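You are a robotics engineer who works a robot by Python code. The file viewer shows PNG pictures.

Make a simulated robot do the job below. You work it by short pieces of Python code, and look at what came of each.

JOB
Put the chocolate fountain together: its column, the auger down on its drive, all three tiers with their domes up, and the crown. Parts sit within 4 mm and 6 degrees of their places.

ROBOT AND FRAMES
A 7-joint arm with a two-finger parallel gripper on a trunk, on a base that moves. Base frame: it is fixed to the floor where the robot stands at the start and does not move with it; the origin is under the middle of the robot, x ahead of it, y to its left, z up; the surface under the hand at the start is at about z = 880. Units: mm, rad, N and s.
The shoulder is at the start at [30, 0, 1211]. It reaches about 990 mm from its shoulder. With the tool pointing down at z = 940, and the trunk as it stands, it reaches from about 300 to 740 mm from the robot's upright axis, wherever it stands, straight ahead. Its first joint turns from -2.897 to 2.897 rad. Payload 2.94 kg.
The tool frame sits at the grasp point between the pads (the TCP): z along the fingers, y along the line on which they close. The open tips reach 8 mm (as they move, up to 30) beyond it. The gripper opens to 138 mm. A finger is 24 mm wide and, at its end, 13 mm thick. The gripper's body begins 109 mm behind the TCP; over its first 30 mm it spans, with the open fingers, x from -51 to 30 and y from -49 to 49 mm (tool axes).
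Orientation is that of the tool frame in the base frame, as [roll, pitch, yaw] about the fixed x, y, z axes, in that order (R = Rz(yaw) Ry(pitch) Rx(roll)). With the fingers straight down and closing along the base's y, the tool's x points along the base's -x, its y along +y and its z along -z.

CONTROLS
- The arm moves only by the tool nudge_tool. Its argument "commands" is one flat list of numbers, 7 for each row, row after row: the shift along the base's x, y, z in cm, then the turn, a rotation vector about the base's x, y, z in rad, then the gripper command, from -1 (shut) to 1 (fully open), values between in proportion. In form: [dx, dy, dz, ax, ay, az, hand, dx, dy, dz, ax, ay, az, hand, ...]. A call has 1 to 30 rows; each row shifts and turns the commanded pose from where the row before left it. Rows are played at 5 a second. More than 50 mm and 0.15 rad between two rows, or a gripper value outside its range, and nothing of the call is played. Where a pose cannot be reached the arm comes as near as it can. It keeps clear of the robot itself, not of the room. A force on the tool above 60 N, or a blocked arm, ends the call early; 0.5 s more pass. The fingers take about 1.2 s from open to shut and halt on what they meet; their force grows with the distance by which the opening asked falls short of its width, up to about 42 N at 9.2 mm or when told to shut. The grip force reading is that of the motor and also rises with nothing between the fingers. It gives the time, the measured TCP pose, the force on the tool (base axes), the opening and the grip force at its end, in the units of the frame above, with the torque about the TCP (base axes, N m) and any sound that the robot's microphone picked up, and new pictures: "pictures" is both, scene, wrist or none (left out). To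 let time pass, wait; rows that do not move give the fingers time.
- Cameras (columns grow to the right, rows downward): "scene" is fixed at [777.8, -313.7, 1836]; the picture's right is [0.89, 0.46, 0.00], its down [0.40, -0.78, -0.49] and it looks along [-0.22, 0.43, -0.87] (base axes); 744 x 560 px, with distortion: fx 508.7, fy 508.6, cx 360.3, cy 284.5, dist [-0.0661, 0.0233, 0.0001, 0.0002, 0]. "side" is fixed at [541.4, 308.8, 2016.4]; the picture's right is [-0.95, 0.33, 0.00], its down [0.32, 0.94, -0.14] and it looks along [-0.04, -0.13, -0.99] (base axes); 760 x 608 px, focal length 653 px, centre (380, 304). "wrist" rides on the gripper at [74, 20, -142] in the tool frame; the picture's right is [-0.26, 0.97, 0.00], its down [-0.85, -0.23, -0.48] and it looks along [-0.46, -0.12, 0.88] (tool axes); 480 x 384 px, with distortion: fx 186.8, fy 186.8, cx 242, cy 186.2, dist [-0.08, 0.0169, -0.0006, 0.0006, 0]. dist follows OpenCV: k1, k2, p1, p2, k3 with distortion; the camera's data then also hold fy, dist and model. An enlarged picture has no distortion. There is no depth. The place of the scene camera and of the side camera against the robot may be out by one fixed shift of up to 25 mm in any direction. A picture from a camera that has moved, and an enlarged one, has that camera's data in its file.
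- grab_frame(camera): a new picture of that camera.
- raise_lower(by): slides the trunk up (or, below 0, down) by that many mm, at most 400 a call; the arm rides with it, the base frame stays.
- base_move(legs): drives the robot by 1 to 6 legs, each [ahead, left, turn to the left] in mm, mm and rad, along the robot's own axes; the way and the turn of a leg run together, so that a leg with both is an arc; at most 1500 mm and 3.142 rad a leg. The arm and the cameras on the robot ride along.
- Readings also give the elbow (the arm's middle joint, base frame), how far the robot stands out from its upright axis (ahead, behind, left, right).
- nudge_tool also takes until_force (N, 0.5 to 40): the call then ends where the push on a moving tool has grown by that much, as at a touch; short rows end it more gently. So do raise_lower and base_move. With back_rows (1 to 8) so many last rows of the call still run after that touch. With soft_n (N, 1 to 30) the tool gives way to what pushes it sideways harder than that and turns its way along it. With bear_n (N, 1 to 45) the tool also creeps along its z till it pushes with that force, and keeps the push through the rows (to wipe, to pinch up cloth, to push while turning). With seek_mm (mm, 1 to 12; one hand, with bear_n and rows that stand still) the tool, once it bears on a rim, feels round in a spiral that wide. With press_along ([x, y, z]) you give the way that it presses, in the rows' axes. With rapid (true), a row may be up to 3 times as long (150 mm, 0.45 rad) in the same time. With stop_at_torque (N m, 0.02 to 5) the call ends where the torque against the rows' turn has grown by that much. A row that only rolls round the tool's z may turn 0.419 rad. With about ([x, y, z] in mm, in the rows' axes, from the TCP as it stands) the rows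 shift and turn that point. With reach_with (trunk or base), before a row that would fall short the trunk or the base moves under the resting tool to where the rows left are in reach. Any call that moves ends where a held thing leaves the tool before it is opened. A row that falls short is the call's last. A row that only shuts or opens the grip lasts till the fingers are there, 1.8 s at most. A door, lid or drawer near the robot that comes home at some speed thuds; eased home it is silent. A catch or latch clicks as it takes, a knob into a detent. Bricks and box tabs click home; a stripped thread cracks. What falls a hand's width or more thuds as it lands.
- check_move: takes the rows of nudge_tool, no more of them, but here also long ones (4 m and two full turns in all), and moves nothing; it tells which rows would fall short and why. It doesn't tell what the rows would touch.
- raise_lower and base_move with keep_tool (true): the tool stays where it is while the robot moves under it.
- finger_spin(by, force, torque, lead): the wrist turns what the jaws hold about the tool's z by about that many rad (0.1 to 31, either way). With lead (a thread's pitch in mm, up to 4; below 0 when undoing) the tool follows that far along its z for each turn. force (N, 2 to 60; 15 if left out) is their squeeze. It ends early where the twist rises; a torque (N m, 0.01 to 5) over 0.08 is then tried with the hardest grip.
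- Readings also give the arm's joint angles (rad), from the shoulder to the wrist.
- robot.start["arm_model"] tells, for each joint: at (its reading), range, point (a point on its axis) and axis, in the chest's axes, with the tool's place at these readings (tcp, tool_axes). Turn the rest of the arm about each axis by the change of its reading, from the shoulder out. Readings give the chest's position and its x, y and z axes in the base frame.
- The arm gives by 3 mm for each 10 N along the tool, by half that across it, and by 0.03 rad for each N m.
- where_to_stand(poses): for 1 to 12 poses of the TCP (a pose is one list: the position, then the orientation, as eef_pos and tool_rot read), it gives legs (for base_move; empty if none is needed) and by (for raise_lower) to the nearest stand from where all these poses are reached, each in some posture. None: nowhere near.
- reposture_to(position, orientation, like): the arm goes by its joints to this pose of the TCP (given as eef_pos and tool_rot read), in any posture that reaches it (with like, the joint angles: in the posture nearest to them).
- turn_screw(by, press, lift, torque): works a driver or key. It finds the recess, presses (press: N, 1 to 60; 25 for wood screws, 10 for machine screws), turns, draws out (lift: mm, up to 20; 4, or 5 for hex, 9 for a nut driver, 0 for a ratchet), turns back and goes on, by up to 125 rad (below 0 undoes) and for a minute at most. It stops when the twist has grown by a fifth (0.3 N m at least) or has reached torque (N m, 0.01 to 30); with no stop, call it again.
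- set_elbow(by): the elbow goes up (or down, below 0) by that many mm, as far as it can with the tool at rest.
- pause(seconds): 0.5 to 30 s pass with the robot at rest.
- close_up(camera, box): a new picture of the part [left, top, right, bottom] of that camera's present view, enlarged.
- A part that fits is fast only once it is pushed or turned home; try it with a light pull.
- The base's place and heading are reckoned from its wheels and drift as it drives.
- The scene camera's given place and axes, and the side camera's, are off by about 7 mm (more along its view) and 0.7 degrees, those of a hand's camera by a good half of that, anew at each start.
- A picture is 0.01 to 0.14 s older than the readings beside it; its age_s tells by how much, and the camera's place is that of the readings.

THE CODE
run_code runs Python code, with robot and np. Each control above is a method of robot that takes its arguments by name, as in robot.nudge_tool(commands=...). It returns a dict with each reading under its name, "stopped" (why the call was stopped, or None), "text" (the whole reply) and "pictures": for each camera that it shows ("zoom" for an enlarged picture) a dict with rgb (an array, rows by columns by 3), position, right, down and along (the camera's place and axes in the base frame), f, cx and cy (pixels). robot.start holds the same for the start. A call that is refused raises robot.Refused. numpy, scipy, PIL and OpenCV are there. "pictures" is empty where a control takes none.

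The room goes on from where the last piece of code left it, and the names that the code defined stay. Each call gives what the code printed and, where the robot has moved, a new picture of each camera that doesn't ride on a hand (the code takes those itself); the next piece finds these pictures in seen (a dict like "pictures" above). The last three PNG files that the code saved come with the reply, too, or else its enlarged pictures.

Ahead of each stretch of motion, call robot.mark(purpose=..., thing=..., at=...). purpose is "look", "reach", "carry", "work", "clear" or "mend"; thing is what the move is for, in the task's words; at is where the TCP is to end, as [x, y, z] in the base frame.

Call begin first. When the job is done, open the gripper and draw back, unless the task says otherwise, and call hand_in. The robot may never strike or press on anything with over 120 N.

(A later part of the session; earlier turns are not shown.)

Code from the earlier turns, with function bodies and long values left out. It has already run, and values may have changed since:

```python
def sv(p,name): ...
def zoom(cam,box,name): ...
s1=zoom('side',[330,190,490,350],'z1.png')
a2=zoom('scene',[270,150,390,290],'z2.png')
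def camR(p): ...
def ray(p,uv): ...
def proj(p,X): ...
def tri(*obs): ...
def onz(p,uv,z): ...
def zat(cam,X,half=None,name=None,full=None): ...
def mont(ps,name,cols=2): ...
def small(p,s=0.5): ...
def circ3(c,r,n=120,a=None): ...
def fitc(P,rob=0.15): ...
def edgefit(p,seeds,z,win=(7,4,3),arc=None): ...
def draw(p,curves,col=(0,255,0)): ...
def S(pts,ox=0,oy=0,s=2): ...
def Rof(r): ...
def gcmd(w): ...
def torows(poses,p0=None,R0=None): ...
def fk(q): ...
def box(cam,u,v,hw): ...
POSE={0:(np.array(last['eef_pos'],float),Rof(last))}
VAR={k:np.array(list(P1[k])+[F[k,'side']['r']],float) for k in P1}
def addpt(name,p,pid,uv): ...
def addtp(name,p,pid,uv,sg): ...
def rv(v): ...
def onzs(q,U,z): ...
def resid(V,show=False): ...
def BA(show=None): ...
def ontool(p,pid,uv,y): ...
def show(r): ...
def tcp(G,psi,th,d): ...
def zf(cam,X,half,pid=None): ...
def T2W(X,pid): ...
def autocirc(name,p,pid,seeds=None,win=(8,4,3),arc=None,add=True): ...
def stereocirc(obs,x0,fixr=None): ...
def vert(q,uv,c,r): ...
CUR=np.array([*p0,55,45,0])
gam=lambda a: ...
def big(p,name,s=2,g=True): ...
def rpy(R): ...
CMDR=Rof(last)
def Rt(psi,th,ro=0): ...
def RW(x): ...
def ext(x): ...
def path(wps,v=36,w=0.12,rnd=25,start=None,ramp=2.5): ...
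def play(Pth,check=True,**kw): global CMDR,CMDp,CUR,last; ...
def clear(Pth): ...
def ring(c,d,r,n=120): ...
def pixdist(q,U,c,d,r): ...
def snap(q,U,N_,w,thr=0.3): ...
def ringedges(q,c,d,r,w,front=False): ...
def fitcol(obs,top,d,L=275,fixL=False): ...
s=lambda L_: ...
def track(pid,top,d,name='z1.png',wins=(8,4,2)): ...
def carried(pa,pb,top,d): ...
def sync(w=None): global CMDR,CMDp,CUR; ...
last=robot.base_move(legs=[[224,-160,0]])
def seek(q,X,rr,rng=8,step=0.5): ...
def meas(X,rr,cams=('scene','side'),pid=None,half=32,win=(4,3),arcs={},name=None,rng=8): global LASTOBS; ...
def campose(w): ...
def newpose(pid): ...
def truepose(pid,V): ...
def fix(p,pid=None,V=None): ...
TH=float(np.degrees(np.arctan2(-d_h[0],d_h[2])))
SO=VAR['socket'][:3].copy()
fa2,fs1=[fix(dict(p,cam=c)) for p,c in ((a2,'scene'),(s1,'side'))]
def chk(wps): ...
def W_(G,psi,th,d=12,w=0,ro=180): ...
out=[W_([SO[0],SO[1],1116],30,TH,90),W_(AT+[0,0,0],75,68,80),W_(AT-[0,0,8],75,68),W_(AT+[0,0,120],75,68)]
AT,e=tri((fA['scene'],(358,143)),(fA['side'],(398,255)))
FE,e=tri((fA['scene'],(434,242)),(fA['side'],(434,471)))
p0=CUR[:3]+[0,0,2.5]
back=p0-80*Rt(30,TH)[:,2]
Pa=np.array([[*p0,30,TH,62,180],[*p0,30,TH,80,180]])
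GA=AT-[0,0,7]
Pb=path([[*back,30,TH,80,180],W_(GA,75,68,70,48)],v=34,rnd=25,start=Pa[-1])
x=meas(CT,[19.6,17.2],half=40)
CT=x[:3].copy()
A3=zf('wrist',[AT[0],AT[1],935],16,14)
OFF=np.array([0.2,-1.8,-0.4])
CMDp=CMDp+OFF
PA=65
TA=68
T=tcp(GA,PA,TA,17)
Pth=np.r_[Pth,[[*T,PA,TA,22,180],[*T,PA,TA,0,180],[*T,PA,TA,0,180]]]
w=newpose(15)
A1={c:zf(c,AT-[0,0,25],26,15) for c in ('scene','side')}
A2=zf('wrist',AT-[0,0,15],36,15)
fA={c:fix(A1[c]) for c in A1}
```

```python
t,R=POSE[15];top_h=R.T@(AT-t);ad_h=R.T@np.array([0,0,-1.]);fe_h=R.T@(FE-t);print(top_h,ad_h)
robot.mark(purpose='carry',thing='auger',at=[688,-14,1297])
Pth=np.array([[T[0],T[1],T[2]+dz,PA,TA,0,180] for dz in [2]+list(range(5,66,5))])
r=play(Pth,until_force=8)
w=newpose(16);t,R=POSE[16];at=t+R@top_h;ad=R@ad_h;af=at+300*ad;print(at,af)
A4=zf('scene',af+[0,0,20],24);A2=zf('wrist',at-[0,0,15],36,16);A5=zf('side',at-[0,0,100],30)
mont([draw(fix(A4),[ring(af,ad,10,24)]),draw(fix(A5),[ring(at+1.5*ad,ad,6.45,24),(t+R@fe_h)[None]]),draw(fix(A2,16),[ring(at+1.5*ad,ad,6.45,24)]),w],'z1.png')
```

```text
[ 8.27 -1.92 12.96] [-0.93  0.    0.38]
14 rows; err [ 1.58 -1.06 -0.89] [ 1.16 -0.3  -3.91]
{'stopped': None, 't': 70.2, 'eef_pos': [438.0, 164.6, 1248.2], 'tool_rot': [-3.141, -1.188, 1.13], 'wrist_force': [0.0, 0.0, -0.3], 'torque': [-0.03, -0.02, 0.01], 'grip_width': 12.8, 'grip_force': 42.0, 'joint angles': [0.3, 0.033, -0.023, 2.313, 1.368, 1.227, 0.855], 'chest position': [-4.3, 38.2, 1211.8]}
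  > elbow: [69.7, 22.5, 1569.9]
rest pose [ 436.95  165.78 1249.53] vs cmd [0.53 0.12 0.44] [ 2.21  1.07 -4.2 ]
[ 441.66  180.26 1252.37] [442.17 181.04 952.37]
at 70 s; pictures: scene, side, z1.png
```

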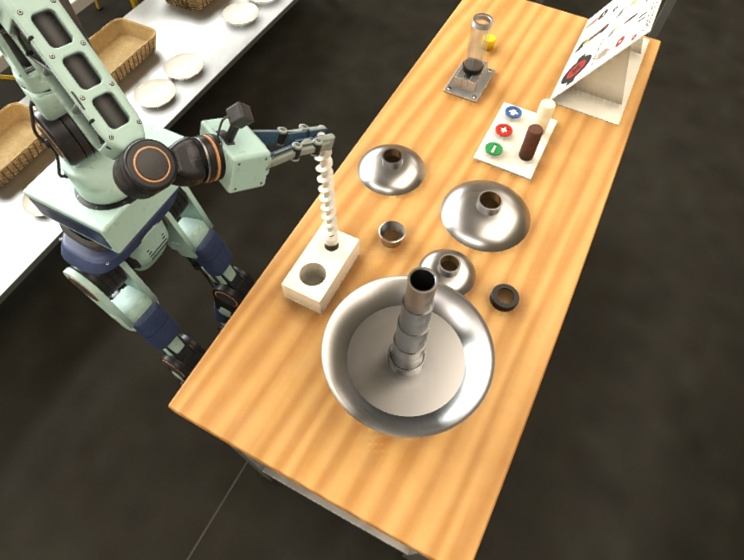

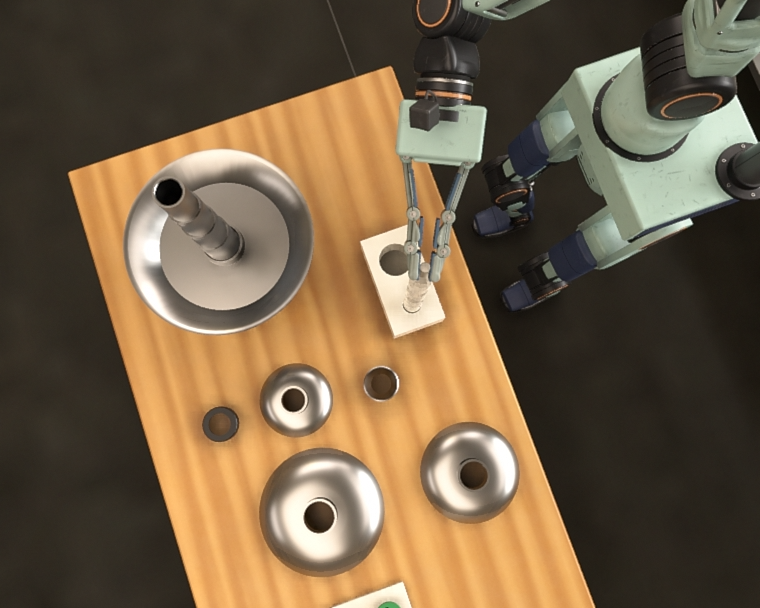

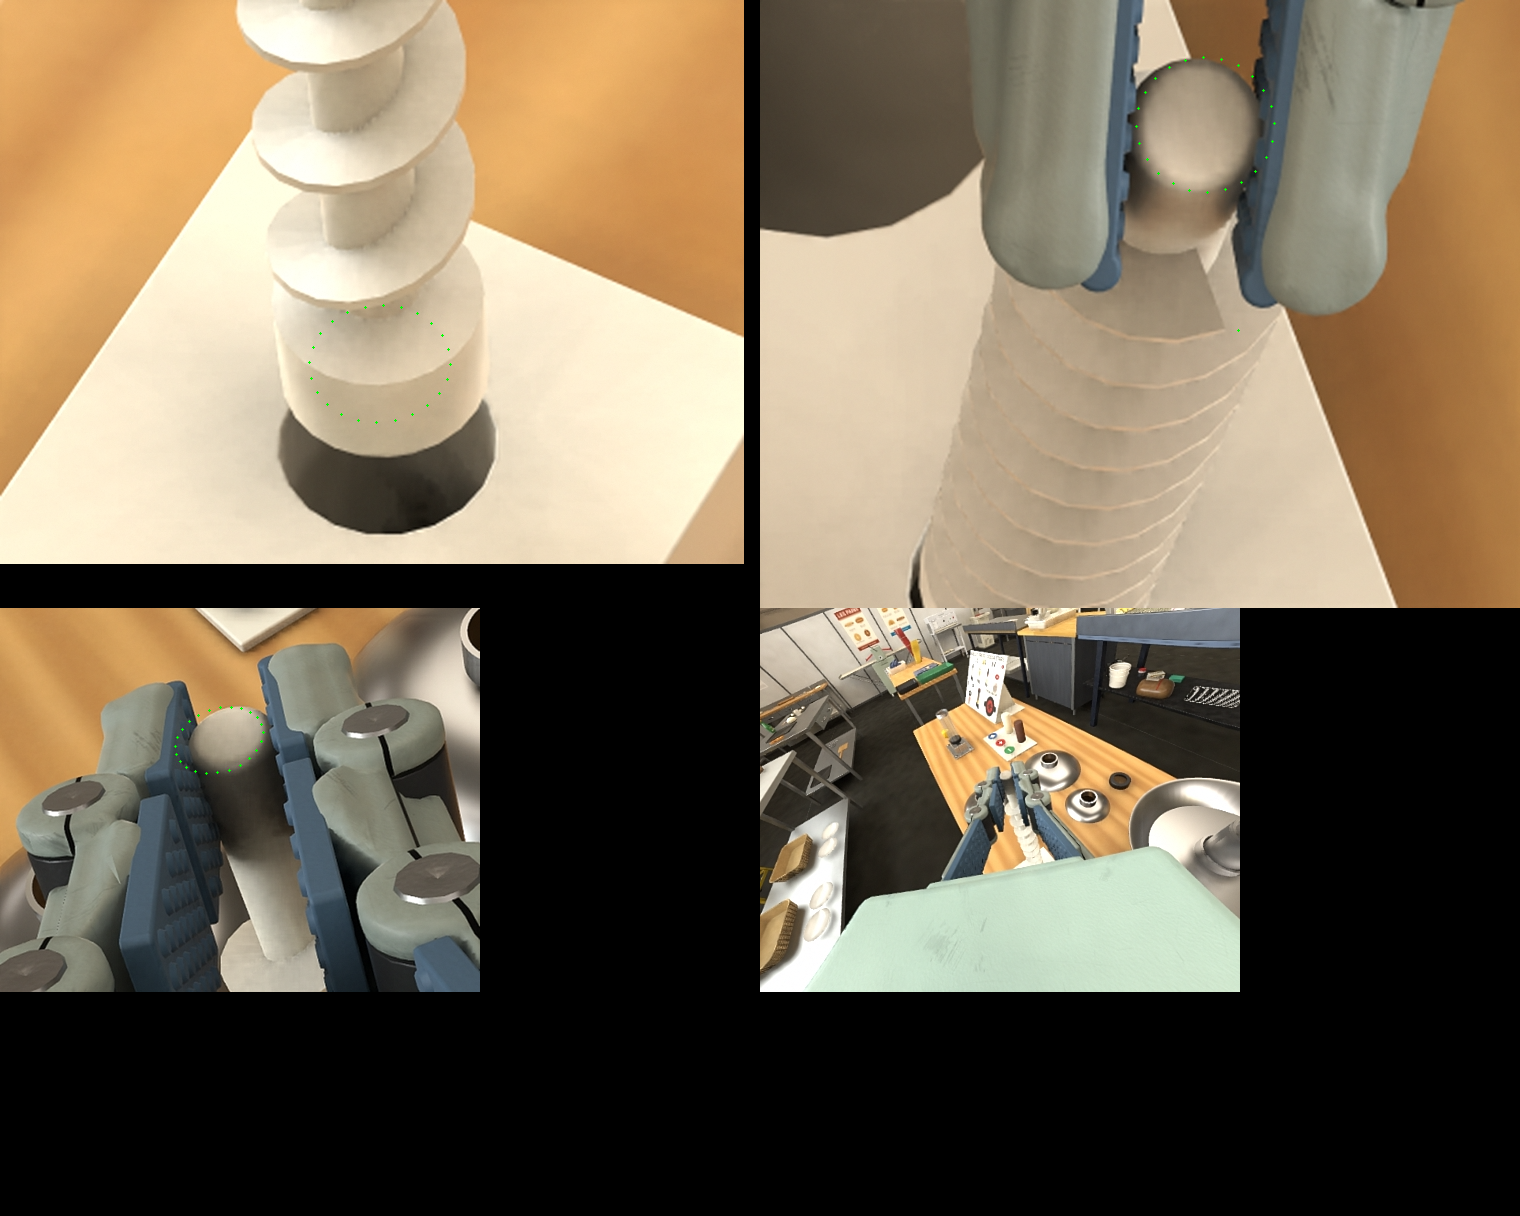

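```python
print('hub',stereocirc([(fix(A4),[(285,395),(330,445),(385,457),(450,437),(487,390)])],[*af,15.1],15.1))
top_h=top_h*[1,0,1]+[0,-0.6,0]
PH=25
T=CT+[0,0,300+9]-Rt(PH,TA,180)@top_h
Pth=path([[470,145,1440,55,TA,0,180],[600,55,T[2]+12,36,TA,0,180],[T[0],T[1],T[2]+10,PH,TA,0,180],[*T,PH,TA,0,180]],v=24,rnd=25,ramp=3)
print(Pth[-10:,:4])
r=play(Pth)
w=newpose(17);t,R=POSE[17];at=t+R@top_h;ad=R@ad_h;af=at+300*ad;print(at,af)
H={c:fix(zf(c,CT+[0,0,10],30)) for c in ('scene','side')};A2=zf('wrist',at-[0,0,15],36,17)
mont([draw(q,[ring(af,ad,15.1,40),circ3(CT,19.6,40)]) for q in H.values()]+[draw(fix(A2,17),[ring(at+1.5*ad,ad,6.45,24)]),w],'z1.png')
```

```text
hub (array([437.46, 189.6 , 936.4 ,  15.1 ]), 0.015)
[[ 557.34   84.53 1541.74   42.23]
 [ 571.34   74.83 1557.81   40.19]
 [ 585.94   64.63 1572.99   38.08]
 [ 602.43   52.81 1584.53   35.78]
 [ 620.77   39.27 1589.53   33.33]
 [ 639.48   25.23 1590.27   30.89]
 [ 658.15   11.16 1589.09   28.47]
 [ 673.41   -0.35 1585.37   26.49]
 [ 682.1    -6.91 1581.09   25.37]
 [ 684.93   -9.04 1579.45   25.  ]]
25 rows; err [ 0.67 -0.06 -1.35] [ 5.08 -3.35  2.64]
{'stopped': None, 't': 76.7, 'eef_pos': [685.6, -9.1, 1578.1], 'tool_rot': [-3.133, -1.192, 0.431], 'wrist_force': [-0.3, 0.0, -1.1], 'torque': [-0.04, 0.01, 0.03], 'grip_width': 12.8, 'grip_force': 41.8, 'joint angles': [-0.021, 0.311, -0.555, 1.007, 1.121, 1.112, 2.15], 'chest position': [-4.2, 38.2, 1211.4]}
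  > elbow: [163.7, 25.1, 1545.4]
rest pose [ 686.6    -8.64 1578.46] vs cmd [ 1.67  0.39 -0.99] [ 2.38 -2.18 -0.59]
[ 700.04   -1.73 1581.33] [ 701.4    -1.45 1281.33]
at 77 s; pictures: scene, side, z1.png
```

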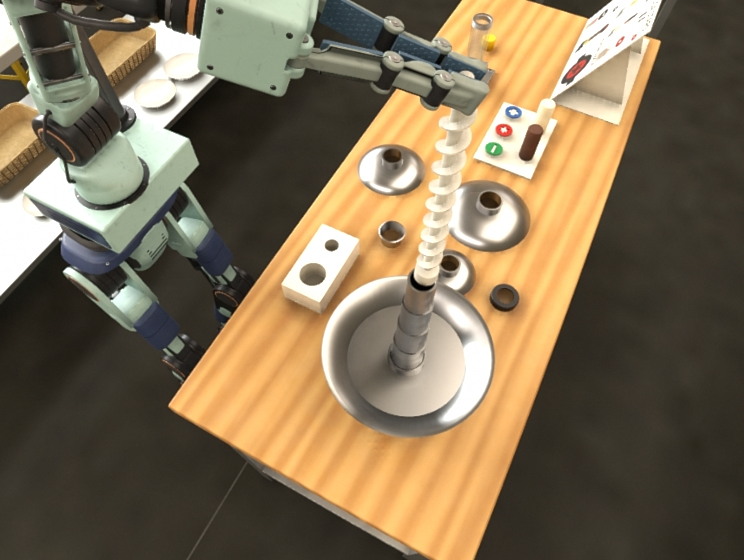

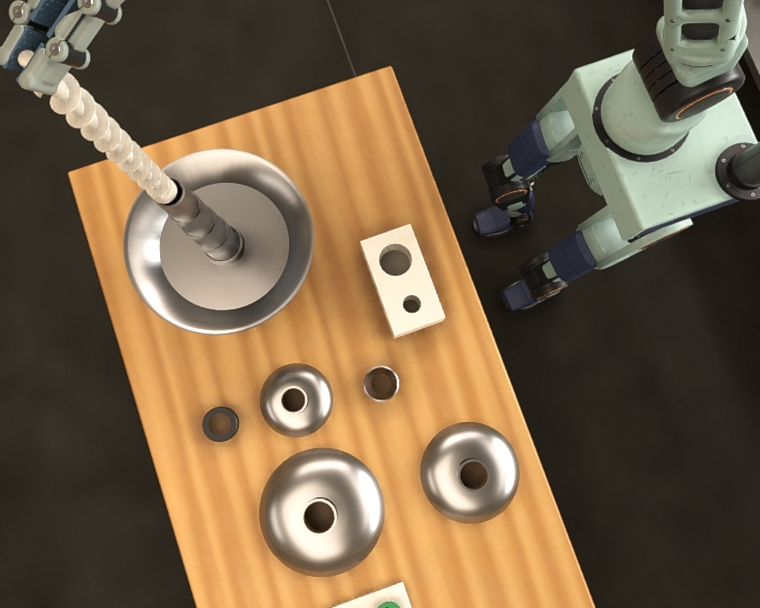

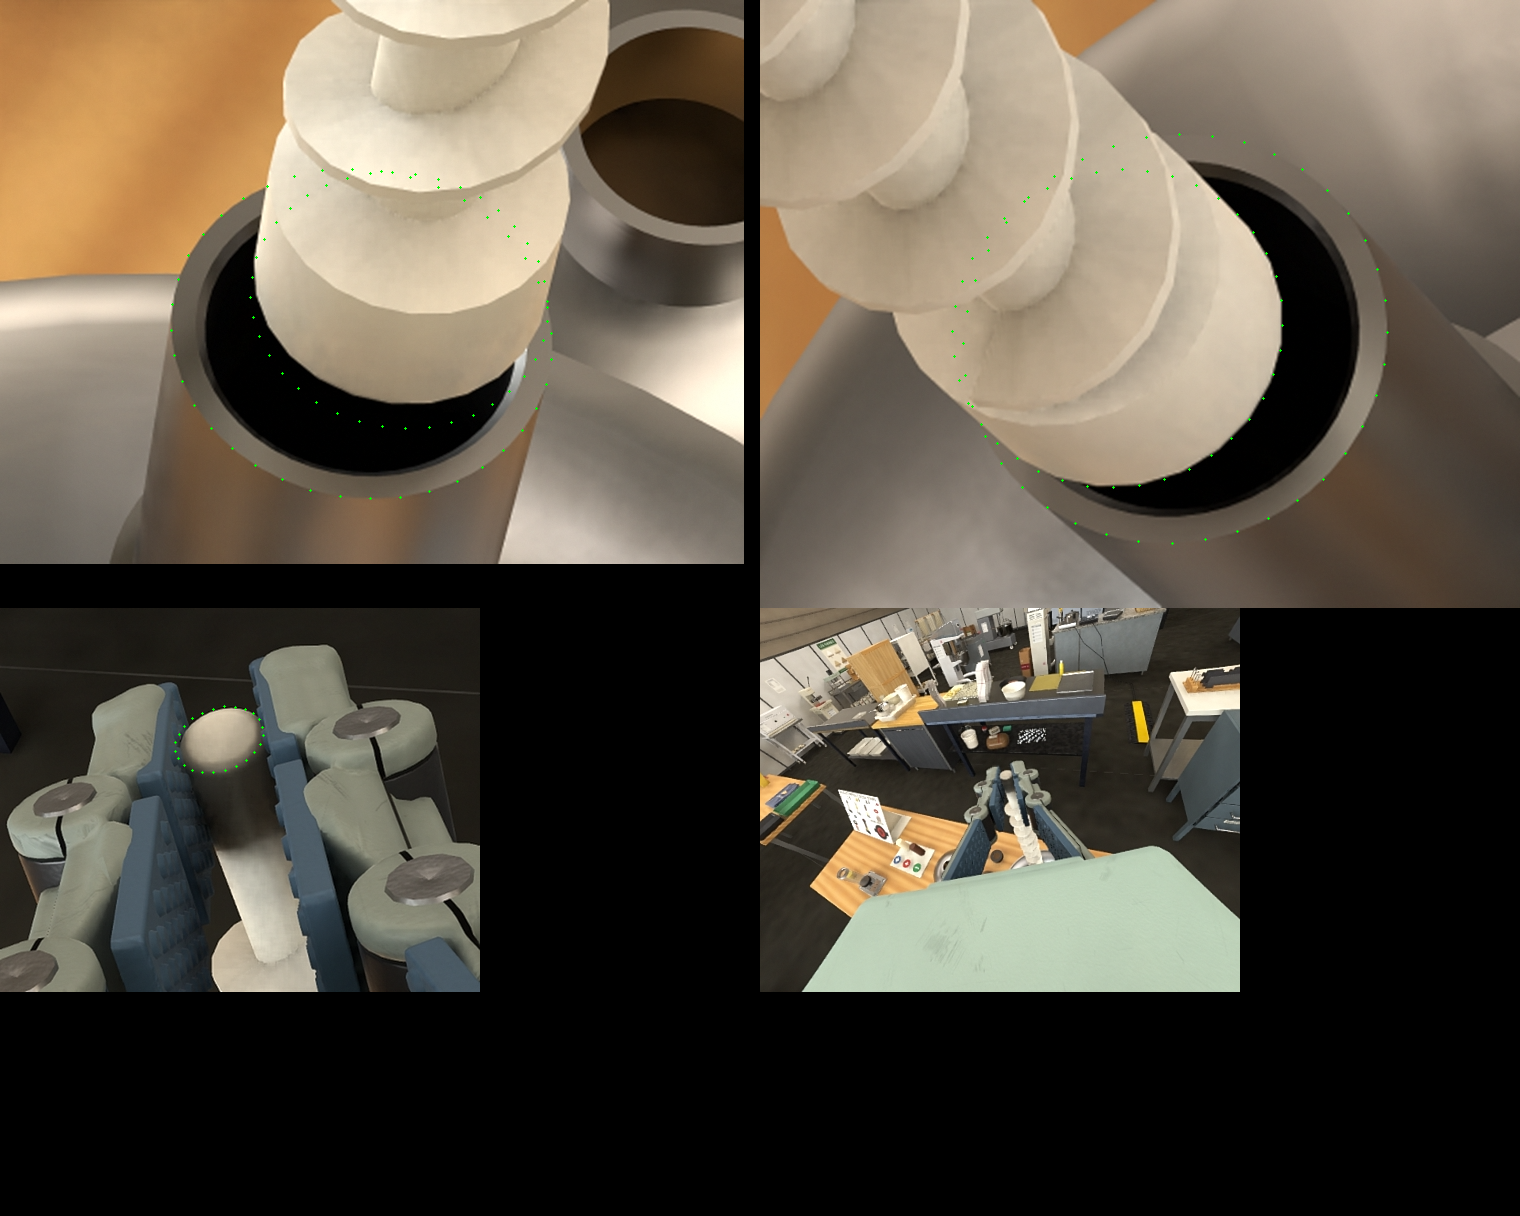

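```python
def arcfit(qs,X,r_,wins=(6,3,2)):
    X=np.array(X[:3],float)
    for ww in wins:
        obs=[(q,ringedges(q,X,np.array([0,0,-1.]),r_,ww,True)) for q in qs]
        x,e=stereocirc(obs,[*X,r_]);X=x[:3];r_=x[3]
    print('arc',x,e,[len(o[1]) for o in obs]);return x
hb,e=stereocirc([(H['scene'],[(256,280),(300,365),(412,403),(490,380),(543,315)]),(H['side'],[(240,445),(350,486),(460,448),(521,320),(490,230)])],[*af,15.1]);print(hb,e)
hb=arcfit(list(H.values()),hb,hb[3])
corr=CT[:2]-hb[:2];print(corr);assert np.abs(corr).max()<5
T2=T+[*corr,0];gap=hb[2]-CT[2]
Pth=np.array([[T2[0],T2[1],T[2]-dz,PH,TA,0,180] for dz in (1.5,3.5,gap-5,gap-4)])
r=play(Pth)
H={c:fix(zf(c,CT+[0,0,10],30)) for c in ('scene','side')}
guess=np.array([CT[0],CT[1],CT[2]+4])
hb=arcfit(list(H.values()),guess,15.0,(18,8,3))
mont([draw(q,[circ3(hb,hb[3],40),circ3(CT,19.6,40)]) for q in H.values()],'z1.png');print(hb[:3]-CT)
```

```text
[ 700.81   -0.3  1283.86   14.89] 0.1
arc [ 700.73   -0.38 1283.68   14.87] 0.051 [56, 56]
[-2.36 -1.73]
4 rows; err [ 2.12  0.67 -0.63] [1.4  3.76 2.7 ]
{'stopped': None, 't': 77.7, 'eef_pos': [684.7, -10.1, 1572.4], 'tool_rot': [-3.134, -1.184, 0.432], 'wrist_force': [-0.5, 0.7, -0.7], 'torque': [-0.01, -0.01, -0.04], 'grip_width': 12.8, 'grip_force': 42.0, 'joint angles': [-0.024, 0.3, -0.555, 1.03, 1.114, 1.11, 2.14], 'chest position': [-4.2, 38.2, 1211.4]}
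  > elbow: [159.6, 23.0, 1550.6]
arc [ 696.97   -3.14 1285.73   18.64] 0.173 [29, 36]
[-1.41 -1.04 12.46]
at 78 s; pictures: scene, side, z1.png
```

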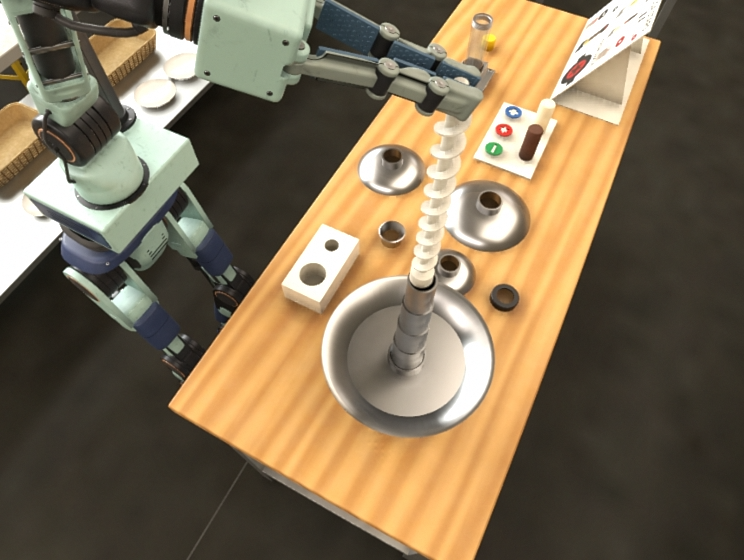

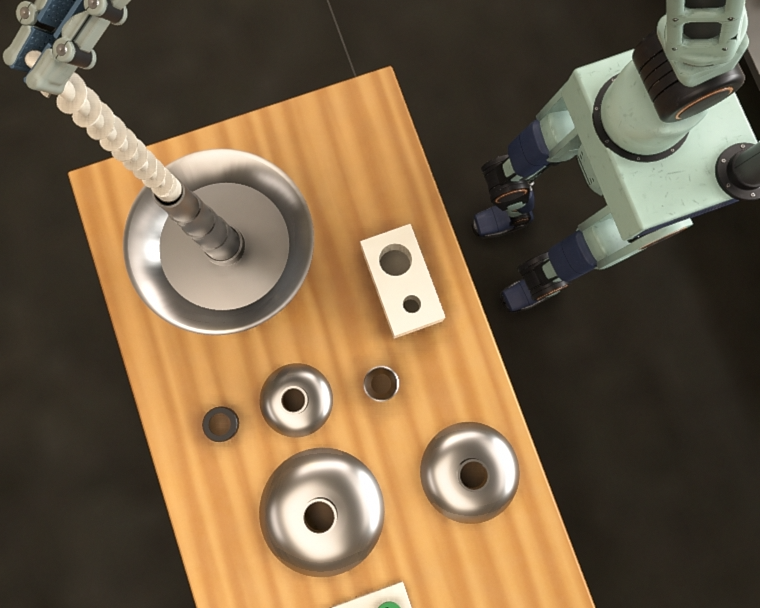

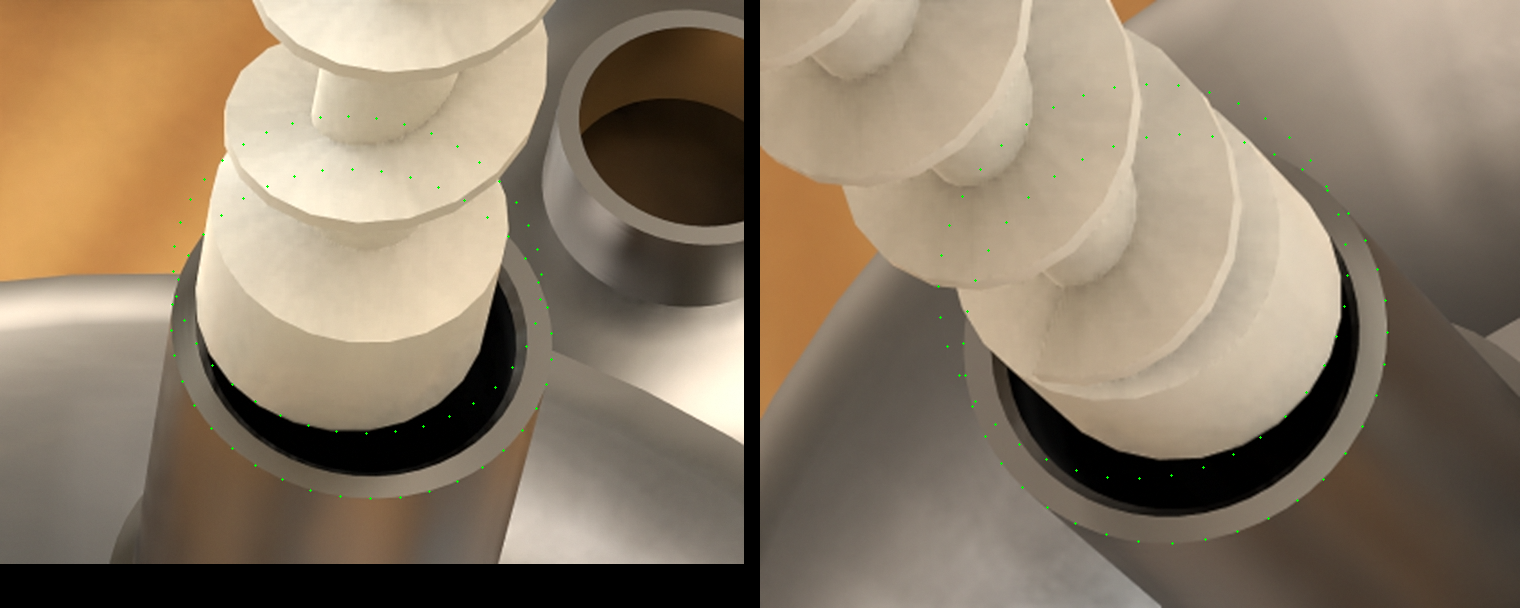

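```python
hb,e=stereocirc([(H['scene'],[(197,310),(245,396),(352,431),(430,408),(480,350)]),(H['side'],[(310,425),(410,459),(520,422),(581,295),(550,205)])],[*guess,14.9]);print(hb,e)
hb=arcfit(list(H.values()),hb,hb[3],(3,2));print(hb[:3]-CT)
w=newpose(18);t,R=POSE[18];at=t+R@top_h;print(at)
K={c:fix(zf(c,at,30)) for c in ('scene','side')}
mont([draw(q,[circ3(at-[0,0,1.5],6.45,30)]) for q in K.values()],'z1.png')
```

```text
[ 695.98   -3.02 1278.41   14.91] 0.071
arc [ 695.95   -3.02 1278.25   14.86] 0.044 [57, 55]
[-2.42 -0.92  4.98]
rest pose [ 681.2   -11.05 1572.31] vs cmd [-1.38 -0.28 -0.72] [2.19 4.15 3.13]
[ 694.63   -4.08 1575.09]
at 78 s; pictures: z1.png
```

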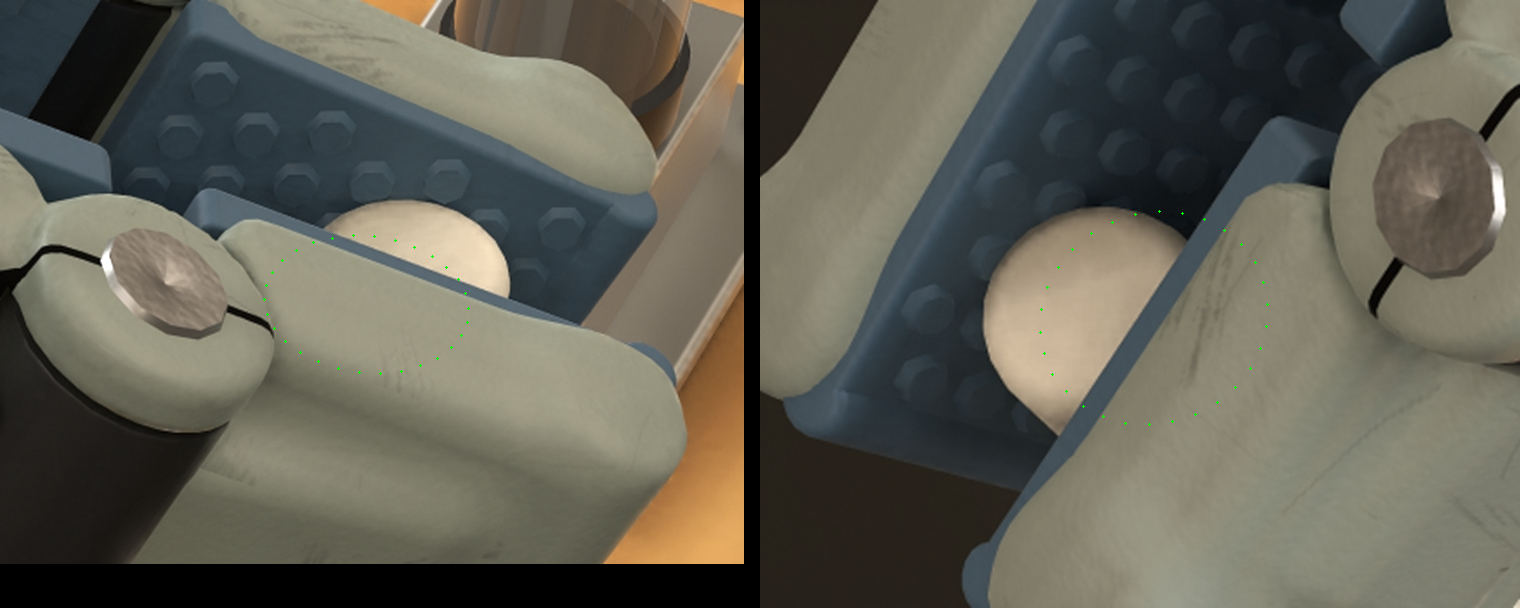

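```python
T3=CUR[:3]+[1.6,0.6,0]
Pth=np.array([[T3[0],T3[1],T3[2]-dz,PH,TA,0,180] for dz in (1,2,4,6,8,11,15,20,25,30,35,40)])
r=play(Pth,until_force=4)
H={c:fix(zf(c,CT+[0,0,10],30)) for c in ('scene','side')}
mont([draw(q,[circ3(CT,19.6,40)]) for q in H.values()],'z1.png')
w=newpose(19)
```

```text
12 rows; err [ 0.72  0.07 -0.43] [2.92 2.26 4.56]
{'stopped': None, 't': 80.6, 'eef_pos': [684.9, -10.1, 1532.6], 'tool_rot': [-3.132, -1.186, 0.432], 'wrist_force': [-0.8, 0.4, -0.2], 'torque': [0.0, 0.03, -0.02], 'grip_width': 12.8, 'grip_force': 42.3, 'joint angles': [-0.045, 0.26, -0.529, 1.199, 1.138, 1.023, 2.019], 'chest position': [-4.3, 38.2, 1211.4]}
  > elbow: [151.1, 26.1, 1553.1]
rest pose [ 685.08   -9.67 1532.21] vs cmd [ 0.91  0.5  -0.83] [0.79 4.33 1.4 ]
at 81 s; pictures: scene, side, z1.png
```

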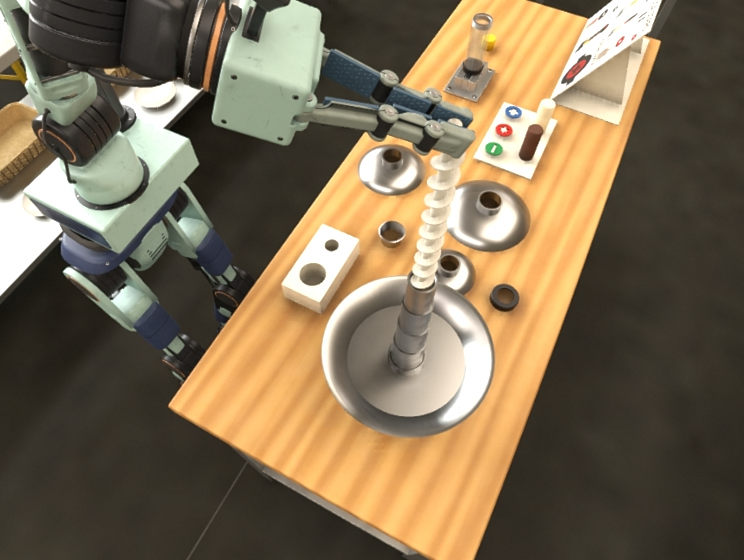

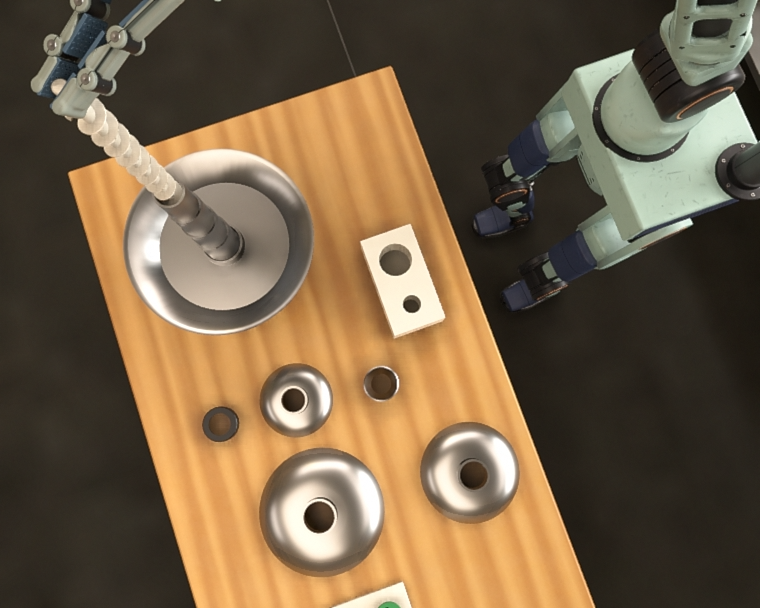

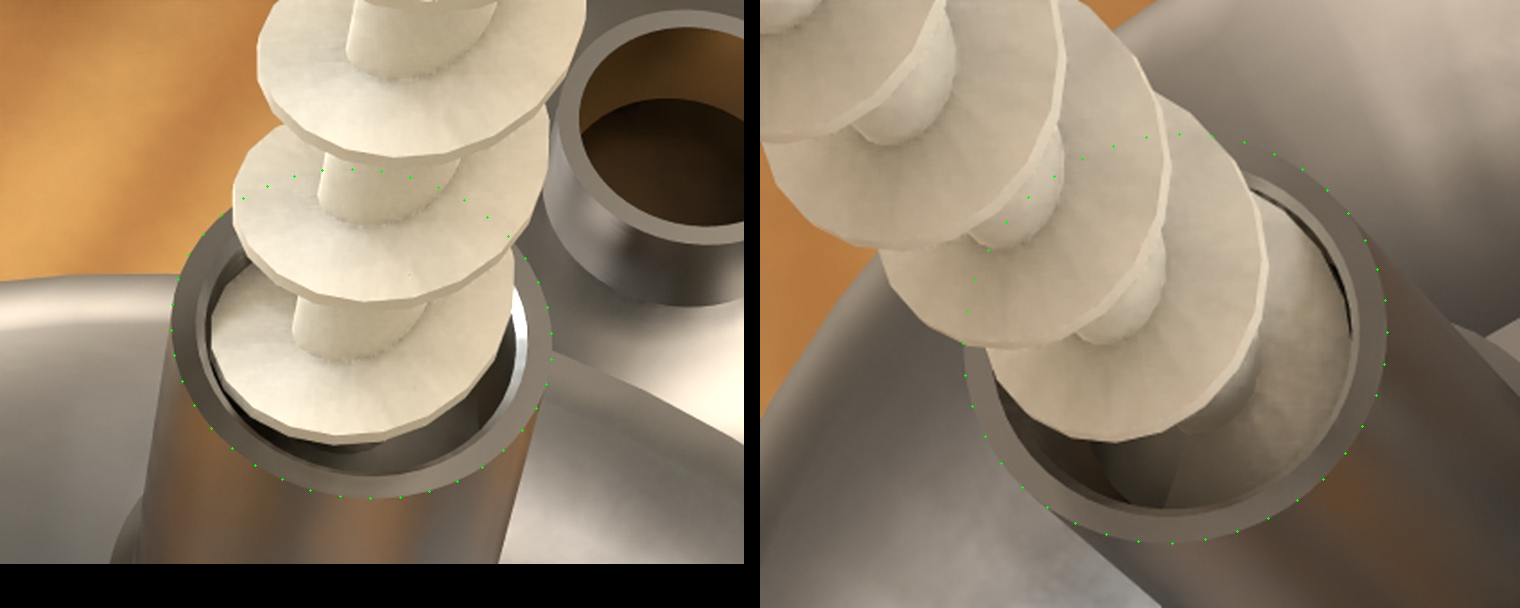

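```python
AX=CUR[:3]+Rt(PH,TA,180)@top_h;print(AX)
AX[:2]=0.5*(AX[:2]+CT[:2]-[0.7,0.1])
PD=50.6
def aug(z,psi,w=0): return [*(np.array([AX[0],AX[1],z])-Rt(psi,TA,180)@top_h),psi,TA,w,180]
z0=AX[2];z1_=z0-214
Pth=np.array([aug(z0+(z1_-z0)*s_,PH+(PD-PH)*s_) for s_ in np.linspace(0,1,23)[1:]])
r=play(Pth,until_force=6)
w=newpose(20)
H={c:fix(zf(c,CT+[0,0,20],40)) for c in ('scene','side')}
t,R=POSE[20]
mont([draw(q,[circ3(CT,19.6,40),(t+R@fe_h)[None],circ3(t+R@top_h-[0,0,1.5],6.45,20)]) for q in H.values()],'z1.png')
```

```text
[ 697.62   -3.24 1535.85]
22 rows; err [1.18 0.18 0.17] [0.12 4.58 1.75]
{'stopped': None, 't': 89.7, 'eef_pos': [689.7, -14.6, 1319.2], 'tool_rot': [-3.132, -1.184, 0.876], 'wrist_force': [-0.4, 0.4, -0.3], 'torque': [-0.01, -0.01, 0.01], 'grip_width': 12.8, 'grip_force': 41.9, 'joint angles': [0.201, 0.583, -0.401, 1.339, 1.449, 1.389, 1.314], 'chest position': [-4.0, 38.1, 1212.1]}
  > elbow: [242.5, -17.0, 1494.4]
rest pose [ 690.07  -15.3  1318.34] vs cmd [ 1.55 -0.52 -0.69] [-0.49  2.75 -0.37]
at 90 s; pictures: scene, side, z1.png
```

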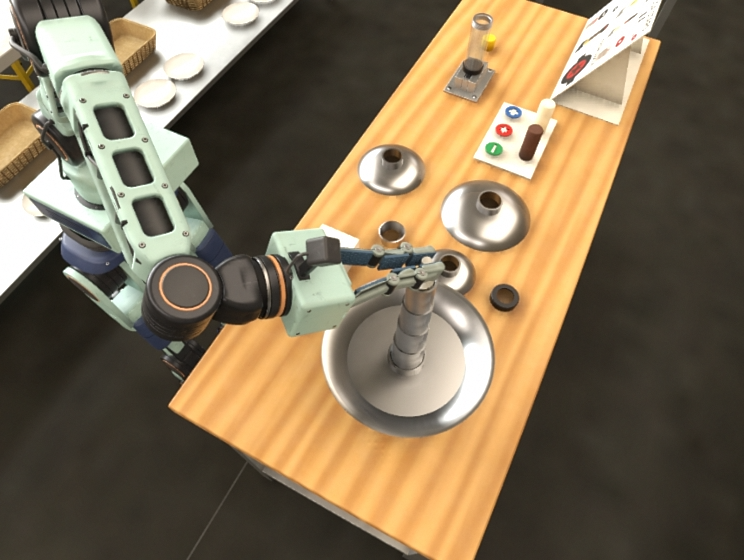

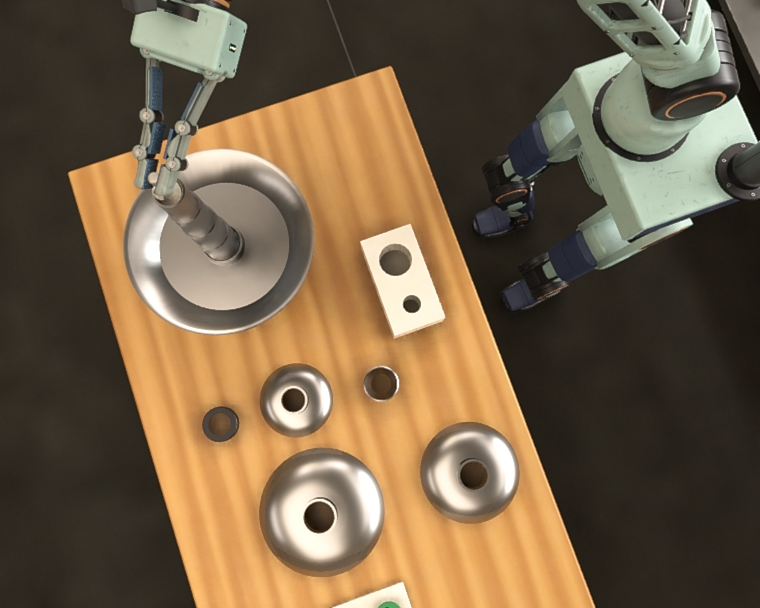

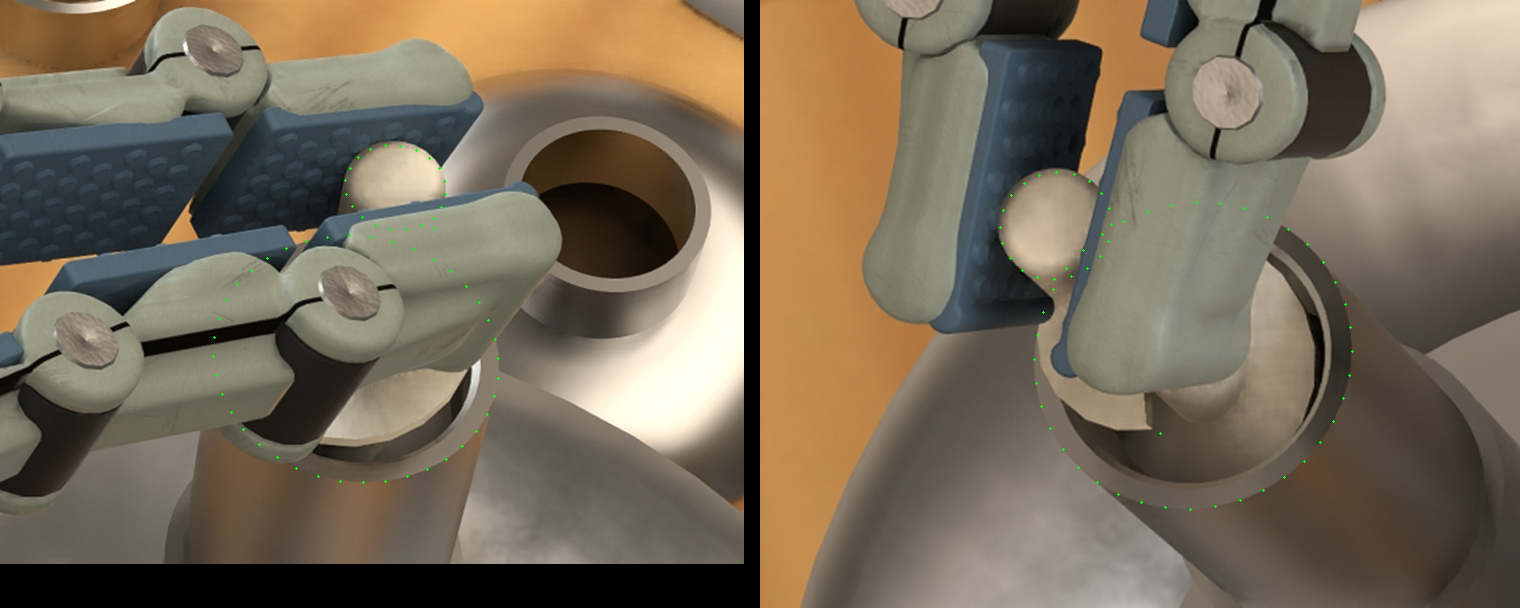

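```python
a,b=onz(H['side'],(385,393),1289),onz(H['side'],(388,428),1289);print('flight edge angle',np.degrees(np.arctan2(*(b-a)[1::-1])))
robot.mark(purpose='carry',thing='auger (down on its drive)',at=[689,-15,1294])
Pth=np.array([aug(z1_-dz,PD) for dz in (3,6,8,10,12,14,16,18,20,22,24,26,27.5)])
r=play(Pth,until_force=6)
w=newpose(21)
H={c:fix(zf(c,CT+[0,0,20],40)) for c in ('scene','side')}
t,R=POSE[21];print(t+R@top_h)
mont([draw(q,[circ3(CT,19.6,40),(t+R@fe_h)[None],circ3(t+R@top_h-[0,0,1.5],6.45,20)]) for q in list(H.values())+[fix(zf('wrist',CT+[0,0,10],40,21),21)]],'z1.png')
```

```text
flight edge angle 77.72825819923196
13 rows; err [-0.42  1.58  4.27] [-1.02  0.06  0.39]
{'stopped': None, 't': 92.6, 'eef_pos': [688.1, -13.2, 1295.8], 'tool_rot': [3.14, -1.186, 0.885], 'wrist_force': [0.0, 0.2, 5.0], 'torque': [-0.01, 0.02, 0.02], 'grip_width': 12.8, 'grip_force': 41.9, 'joint angles': [0.202, 0.599, -0.389, 1.386, 1.464, 1.37, 1.251], 'chest position': [-4.2, 39.7, 1212.5]}
  > elbow: [246.4, -21.6, 1490.8]
rest pose [ 688.95  -13.85 1295.03] vs cmd [0.43 0.94 3.49] [-0.16 -2.23 -0.06]
[ 698.07   -1.79 1297.86]
at 93 s; pictures: scene, side, z1.png
```

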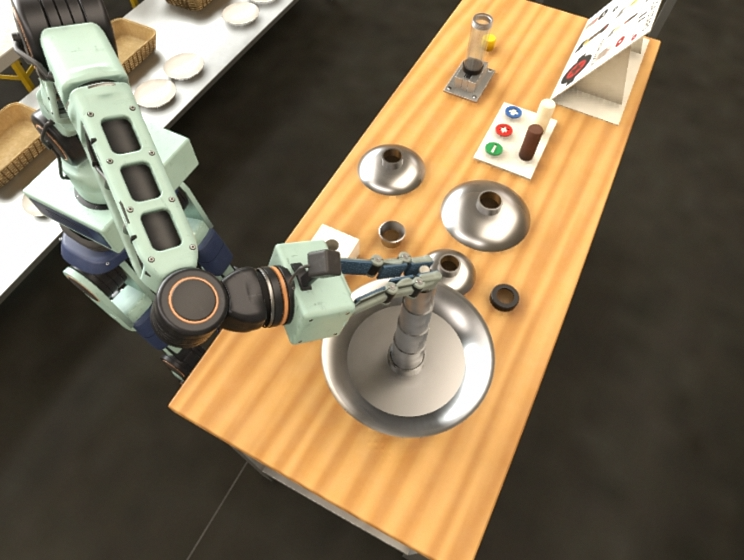

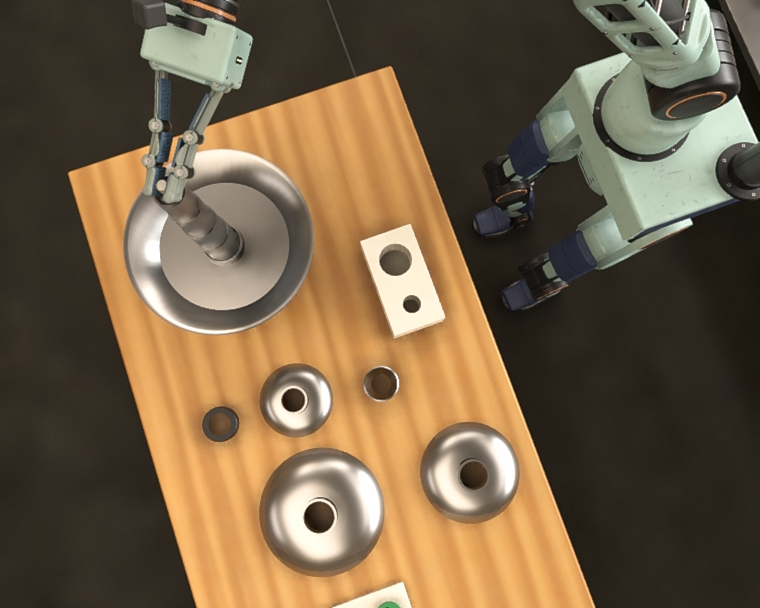

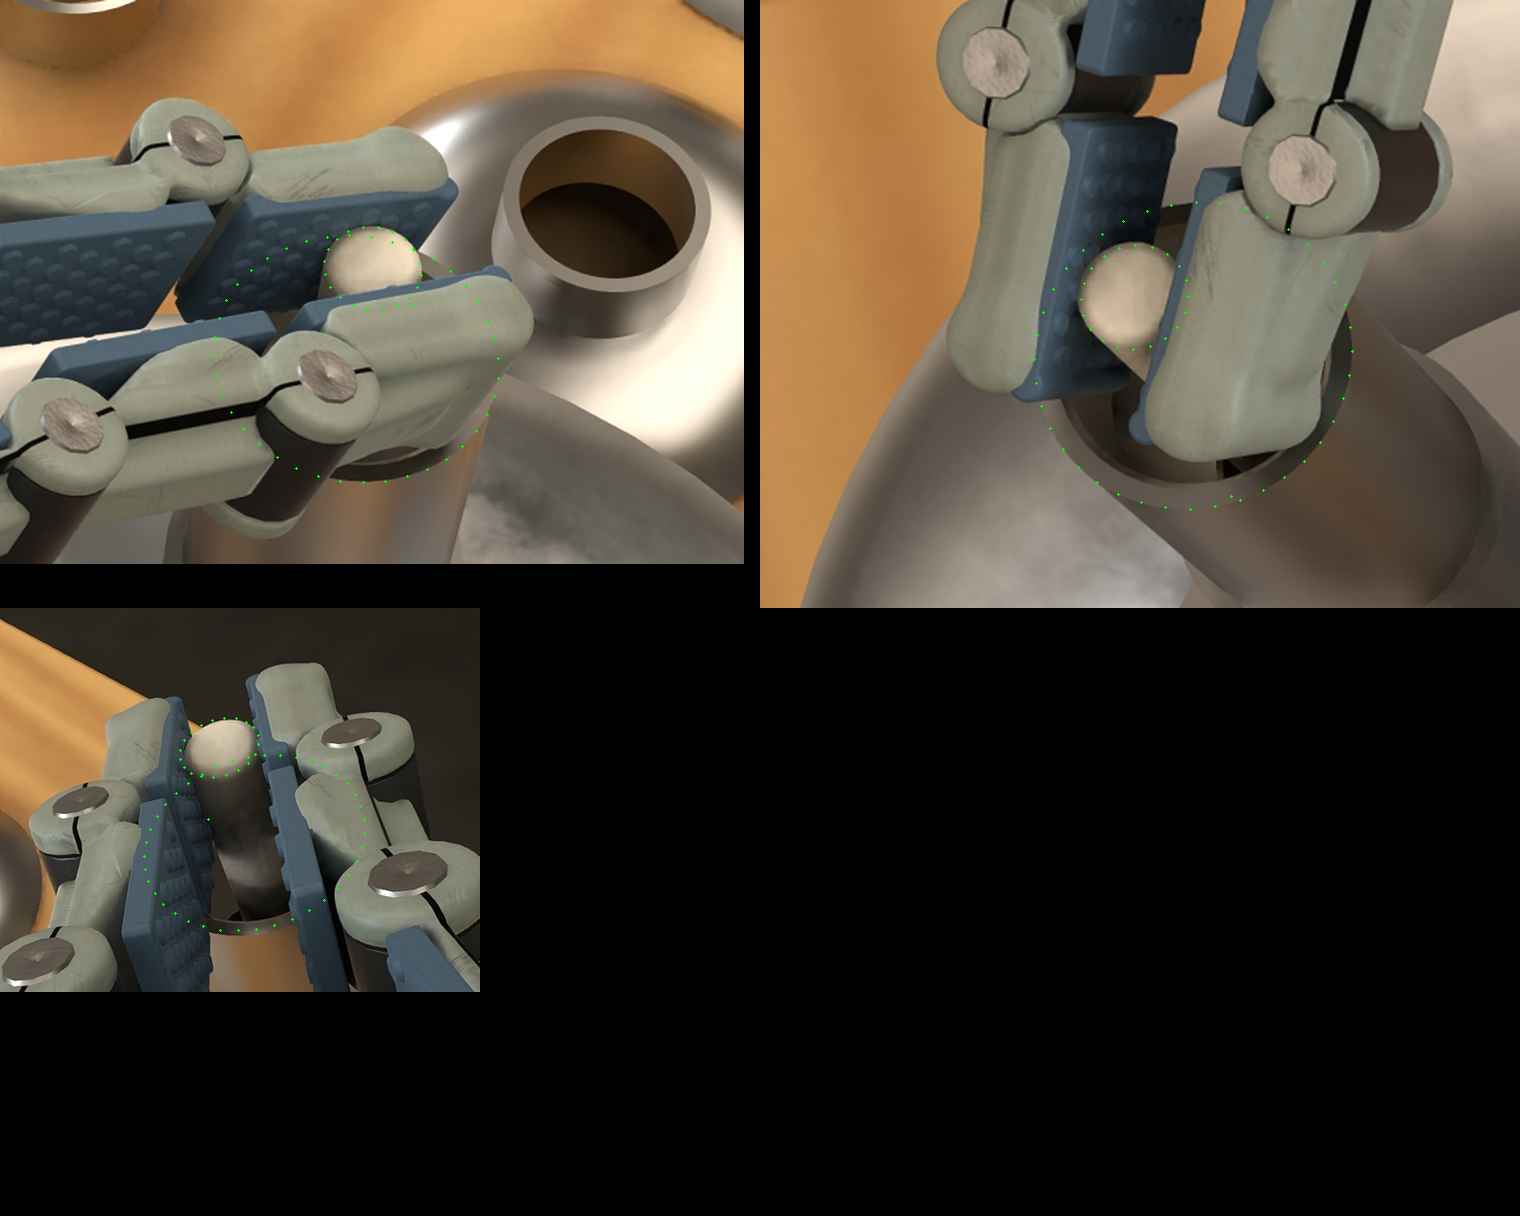

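```python
TT=50;PB=52
cB=VAR['big'][:3].copy();GB=cB-[0,0,1]
p0=CUR[:3]+[0,0,4]
robot.mark(purpose='clear',thing='auger',at=[float(a) for a in p0+[0,0,8]])
r=play(np.array([[*p0,PD,TA,26,180],[*(p0+[0,0,1]),PD,TA,42,180],[*(p0+[0,0,3]),PD,TA,48,180]]))
assert last['grip_width']>25
robot.mark(purpose='reach',thing='large tier',at=[float(a) for a in tcp(GB,PB,TT,17)])
Pth=path([[*(p0+[-8,-5,68]),PD,TA,56,180],[675,140,1335,PD,62,84,180],W_(GB+[-10,-14,62],PB,TT,17,84)],v=40,rnd=18)
print(Pth[:8,:5])
r=play(Pth)
w=newpose(22);big(w,'z1.png',2,False)
x=meas(CT,[19.6,17.2],half=40);CT=x[:3].copy()
mont([draw(q,[circ3(CT+[0,0,23.5],6.45,20)]) for q,_ in LASTOBS],'z2.png')
x=meas(cB,[25.0,28.6],cams=('side','wrist'),pid=22,half=26,name='z3.png')
```

```text
3 rows; err [-0.22  1.98 -0.03] [-0.5   0.69  1.41]
{'stopped': None, 't': 94.1, 'eef_pos': [688.3, -12.8, 1298.5], 'tool_rot': [-3.141, -1.186, 0.884], 'wrist_force': [0.6, -1.0, -0.3], 'torque': [-0.02, 0.02, 0.02], 'grip_width': 48.1, 'grip_force': 0.1, 'joint angles': [0.204, 0.595, -0.387, 1.381, 1.461, 1.372, 1.258], 'chest position': [-3.7, 39.6, 1212.4]}
  > elbow: [247.3, -20.3, 1490.5]
[[ 687.56  -15.37 1306.29   50.6    68.  ]
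 [ 684.69  -16.97 1329.56   50.6    67.99]
 [ 680.06   -0.84 1358.6    50.6    67.29]
 [ 678.53   37.88 1353.23   50.6    65.83]
 [ 677.2    76.42 1346.35   50.6    64.39]
 [ 675.89  114.88 1339.07   50.6    62.94]
 [ 675.36  149.67 1322.14   50.66   61.59]
 [ 675.92  176.38 1293.52   50.78   60.49]]
19 rows; err [2.97 1.13 1.34] [1.29 1.11 0.42]
{'stopped': None, 't': 98.4, 'eef_pos': [685.3, 430.6, 1006.3], 'tool_rot': [-3.139, -0.873, 0.906], 'wrist_force': [-0.5, 0.2, -0.2], 'torque': [0.05, 0.04, 0.0], 'grip_width': 83.7, 'grip_force': 0.0, 'joint angles': [-0.499, 0.92, -0.147, 1.443, 1.695, 0.457, 1.19], 'chest position': [-3.7, 37.9, 1210.8]}
  > elbow: [296.3, 184.0, 1402.6]
rest pose [ 685.35  430.1  1005.96] vs cmd [3.02 0.63 1.  ] [ 0.14  0.78 -1.54]
  scene [ 698.33   -2.09 1273.27] 19.57 0.034 100
  side [ 698.4    -2.09 1273.27] 19.58 0.03 92
circle [ 698.36   -2.1  1273.29   19.58] 0.04
  side [700.35 453.73 933.04] 24.98 0.034 120
  wrist [700.75 451.14 933.04] 25.1 0.033 120
circle [701.94 454.35 925.31  25.6 ] 0.578
at 98 s; pictures: scene, side, z1.png, z2.png, z3.png
```

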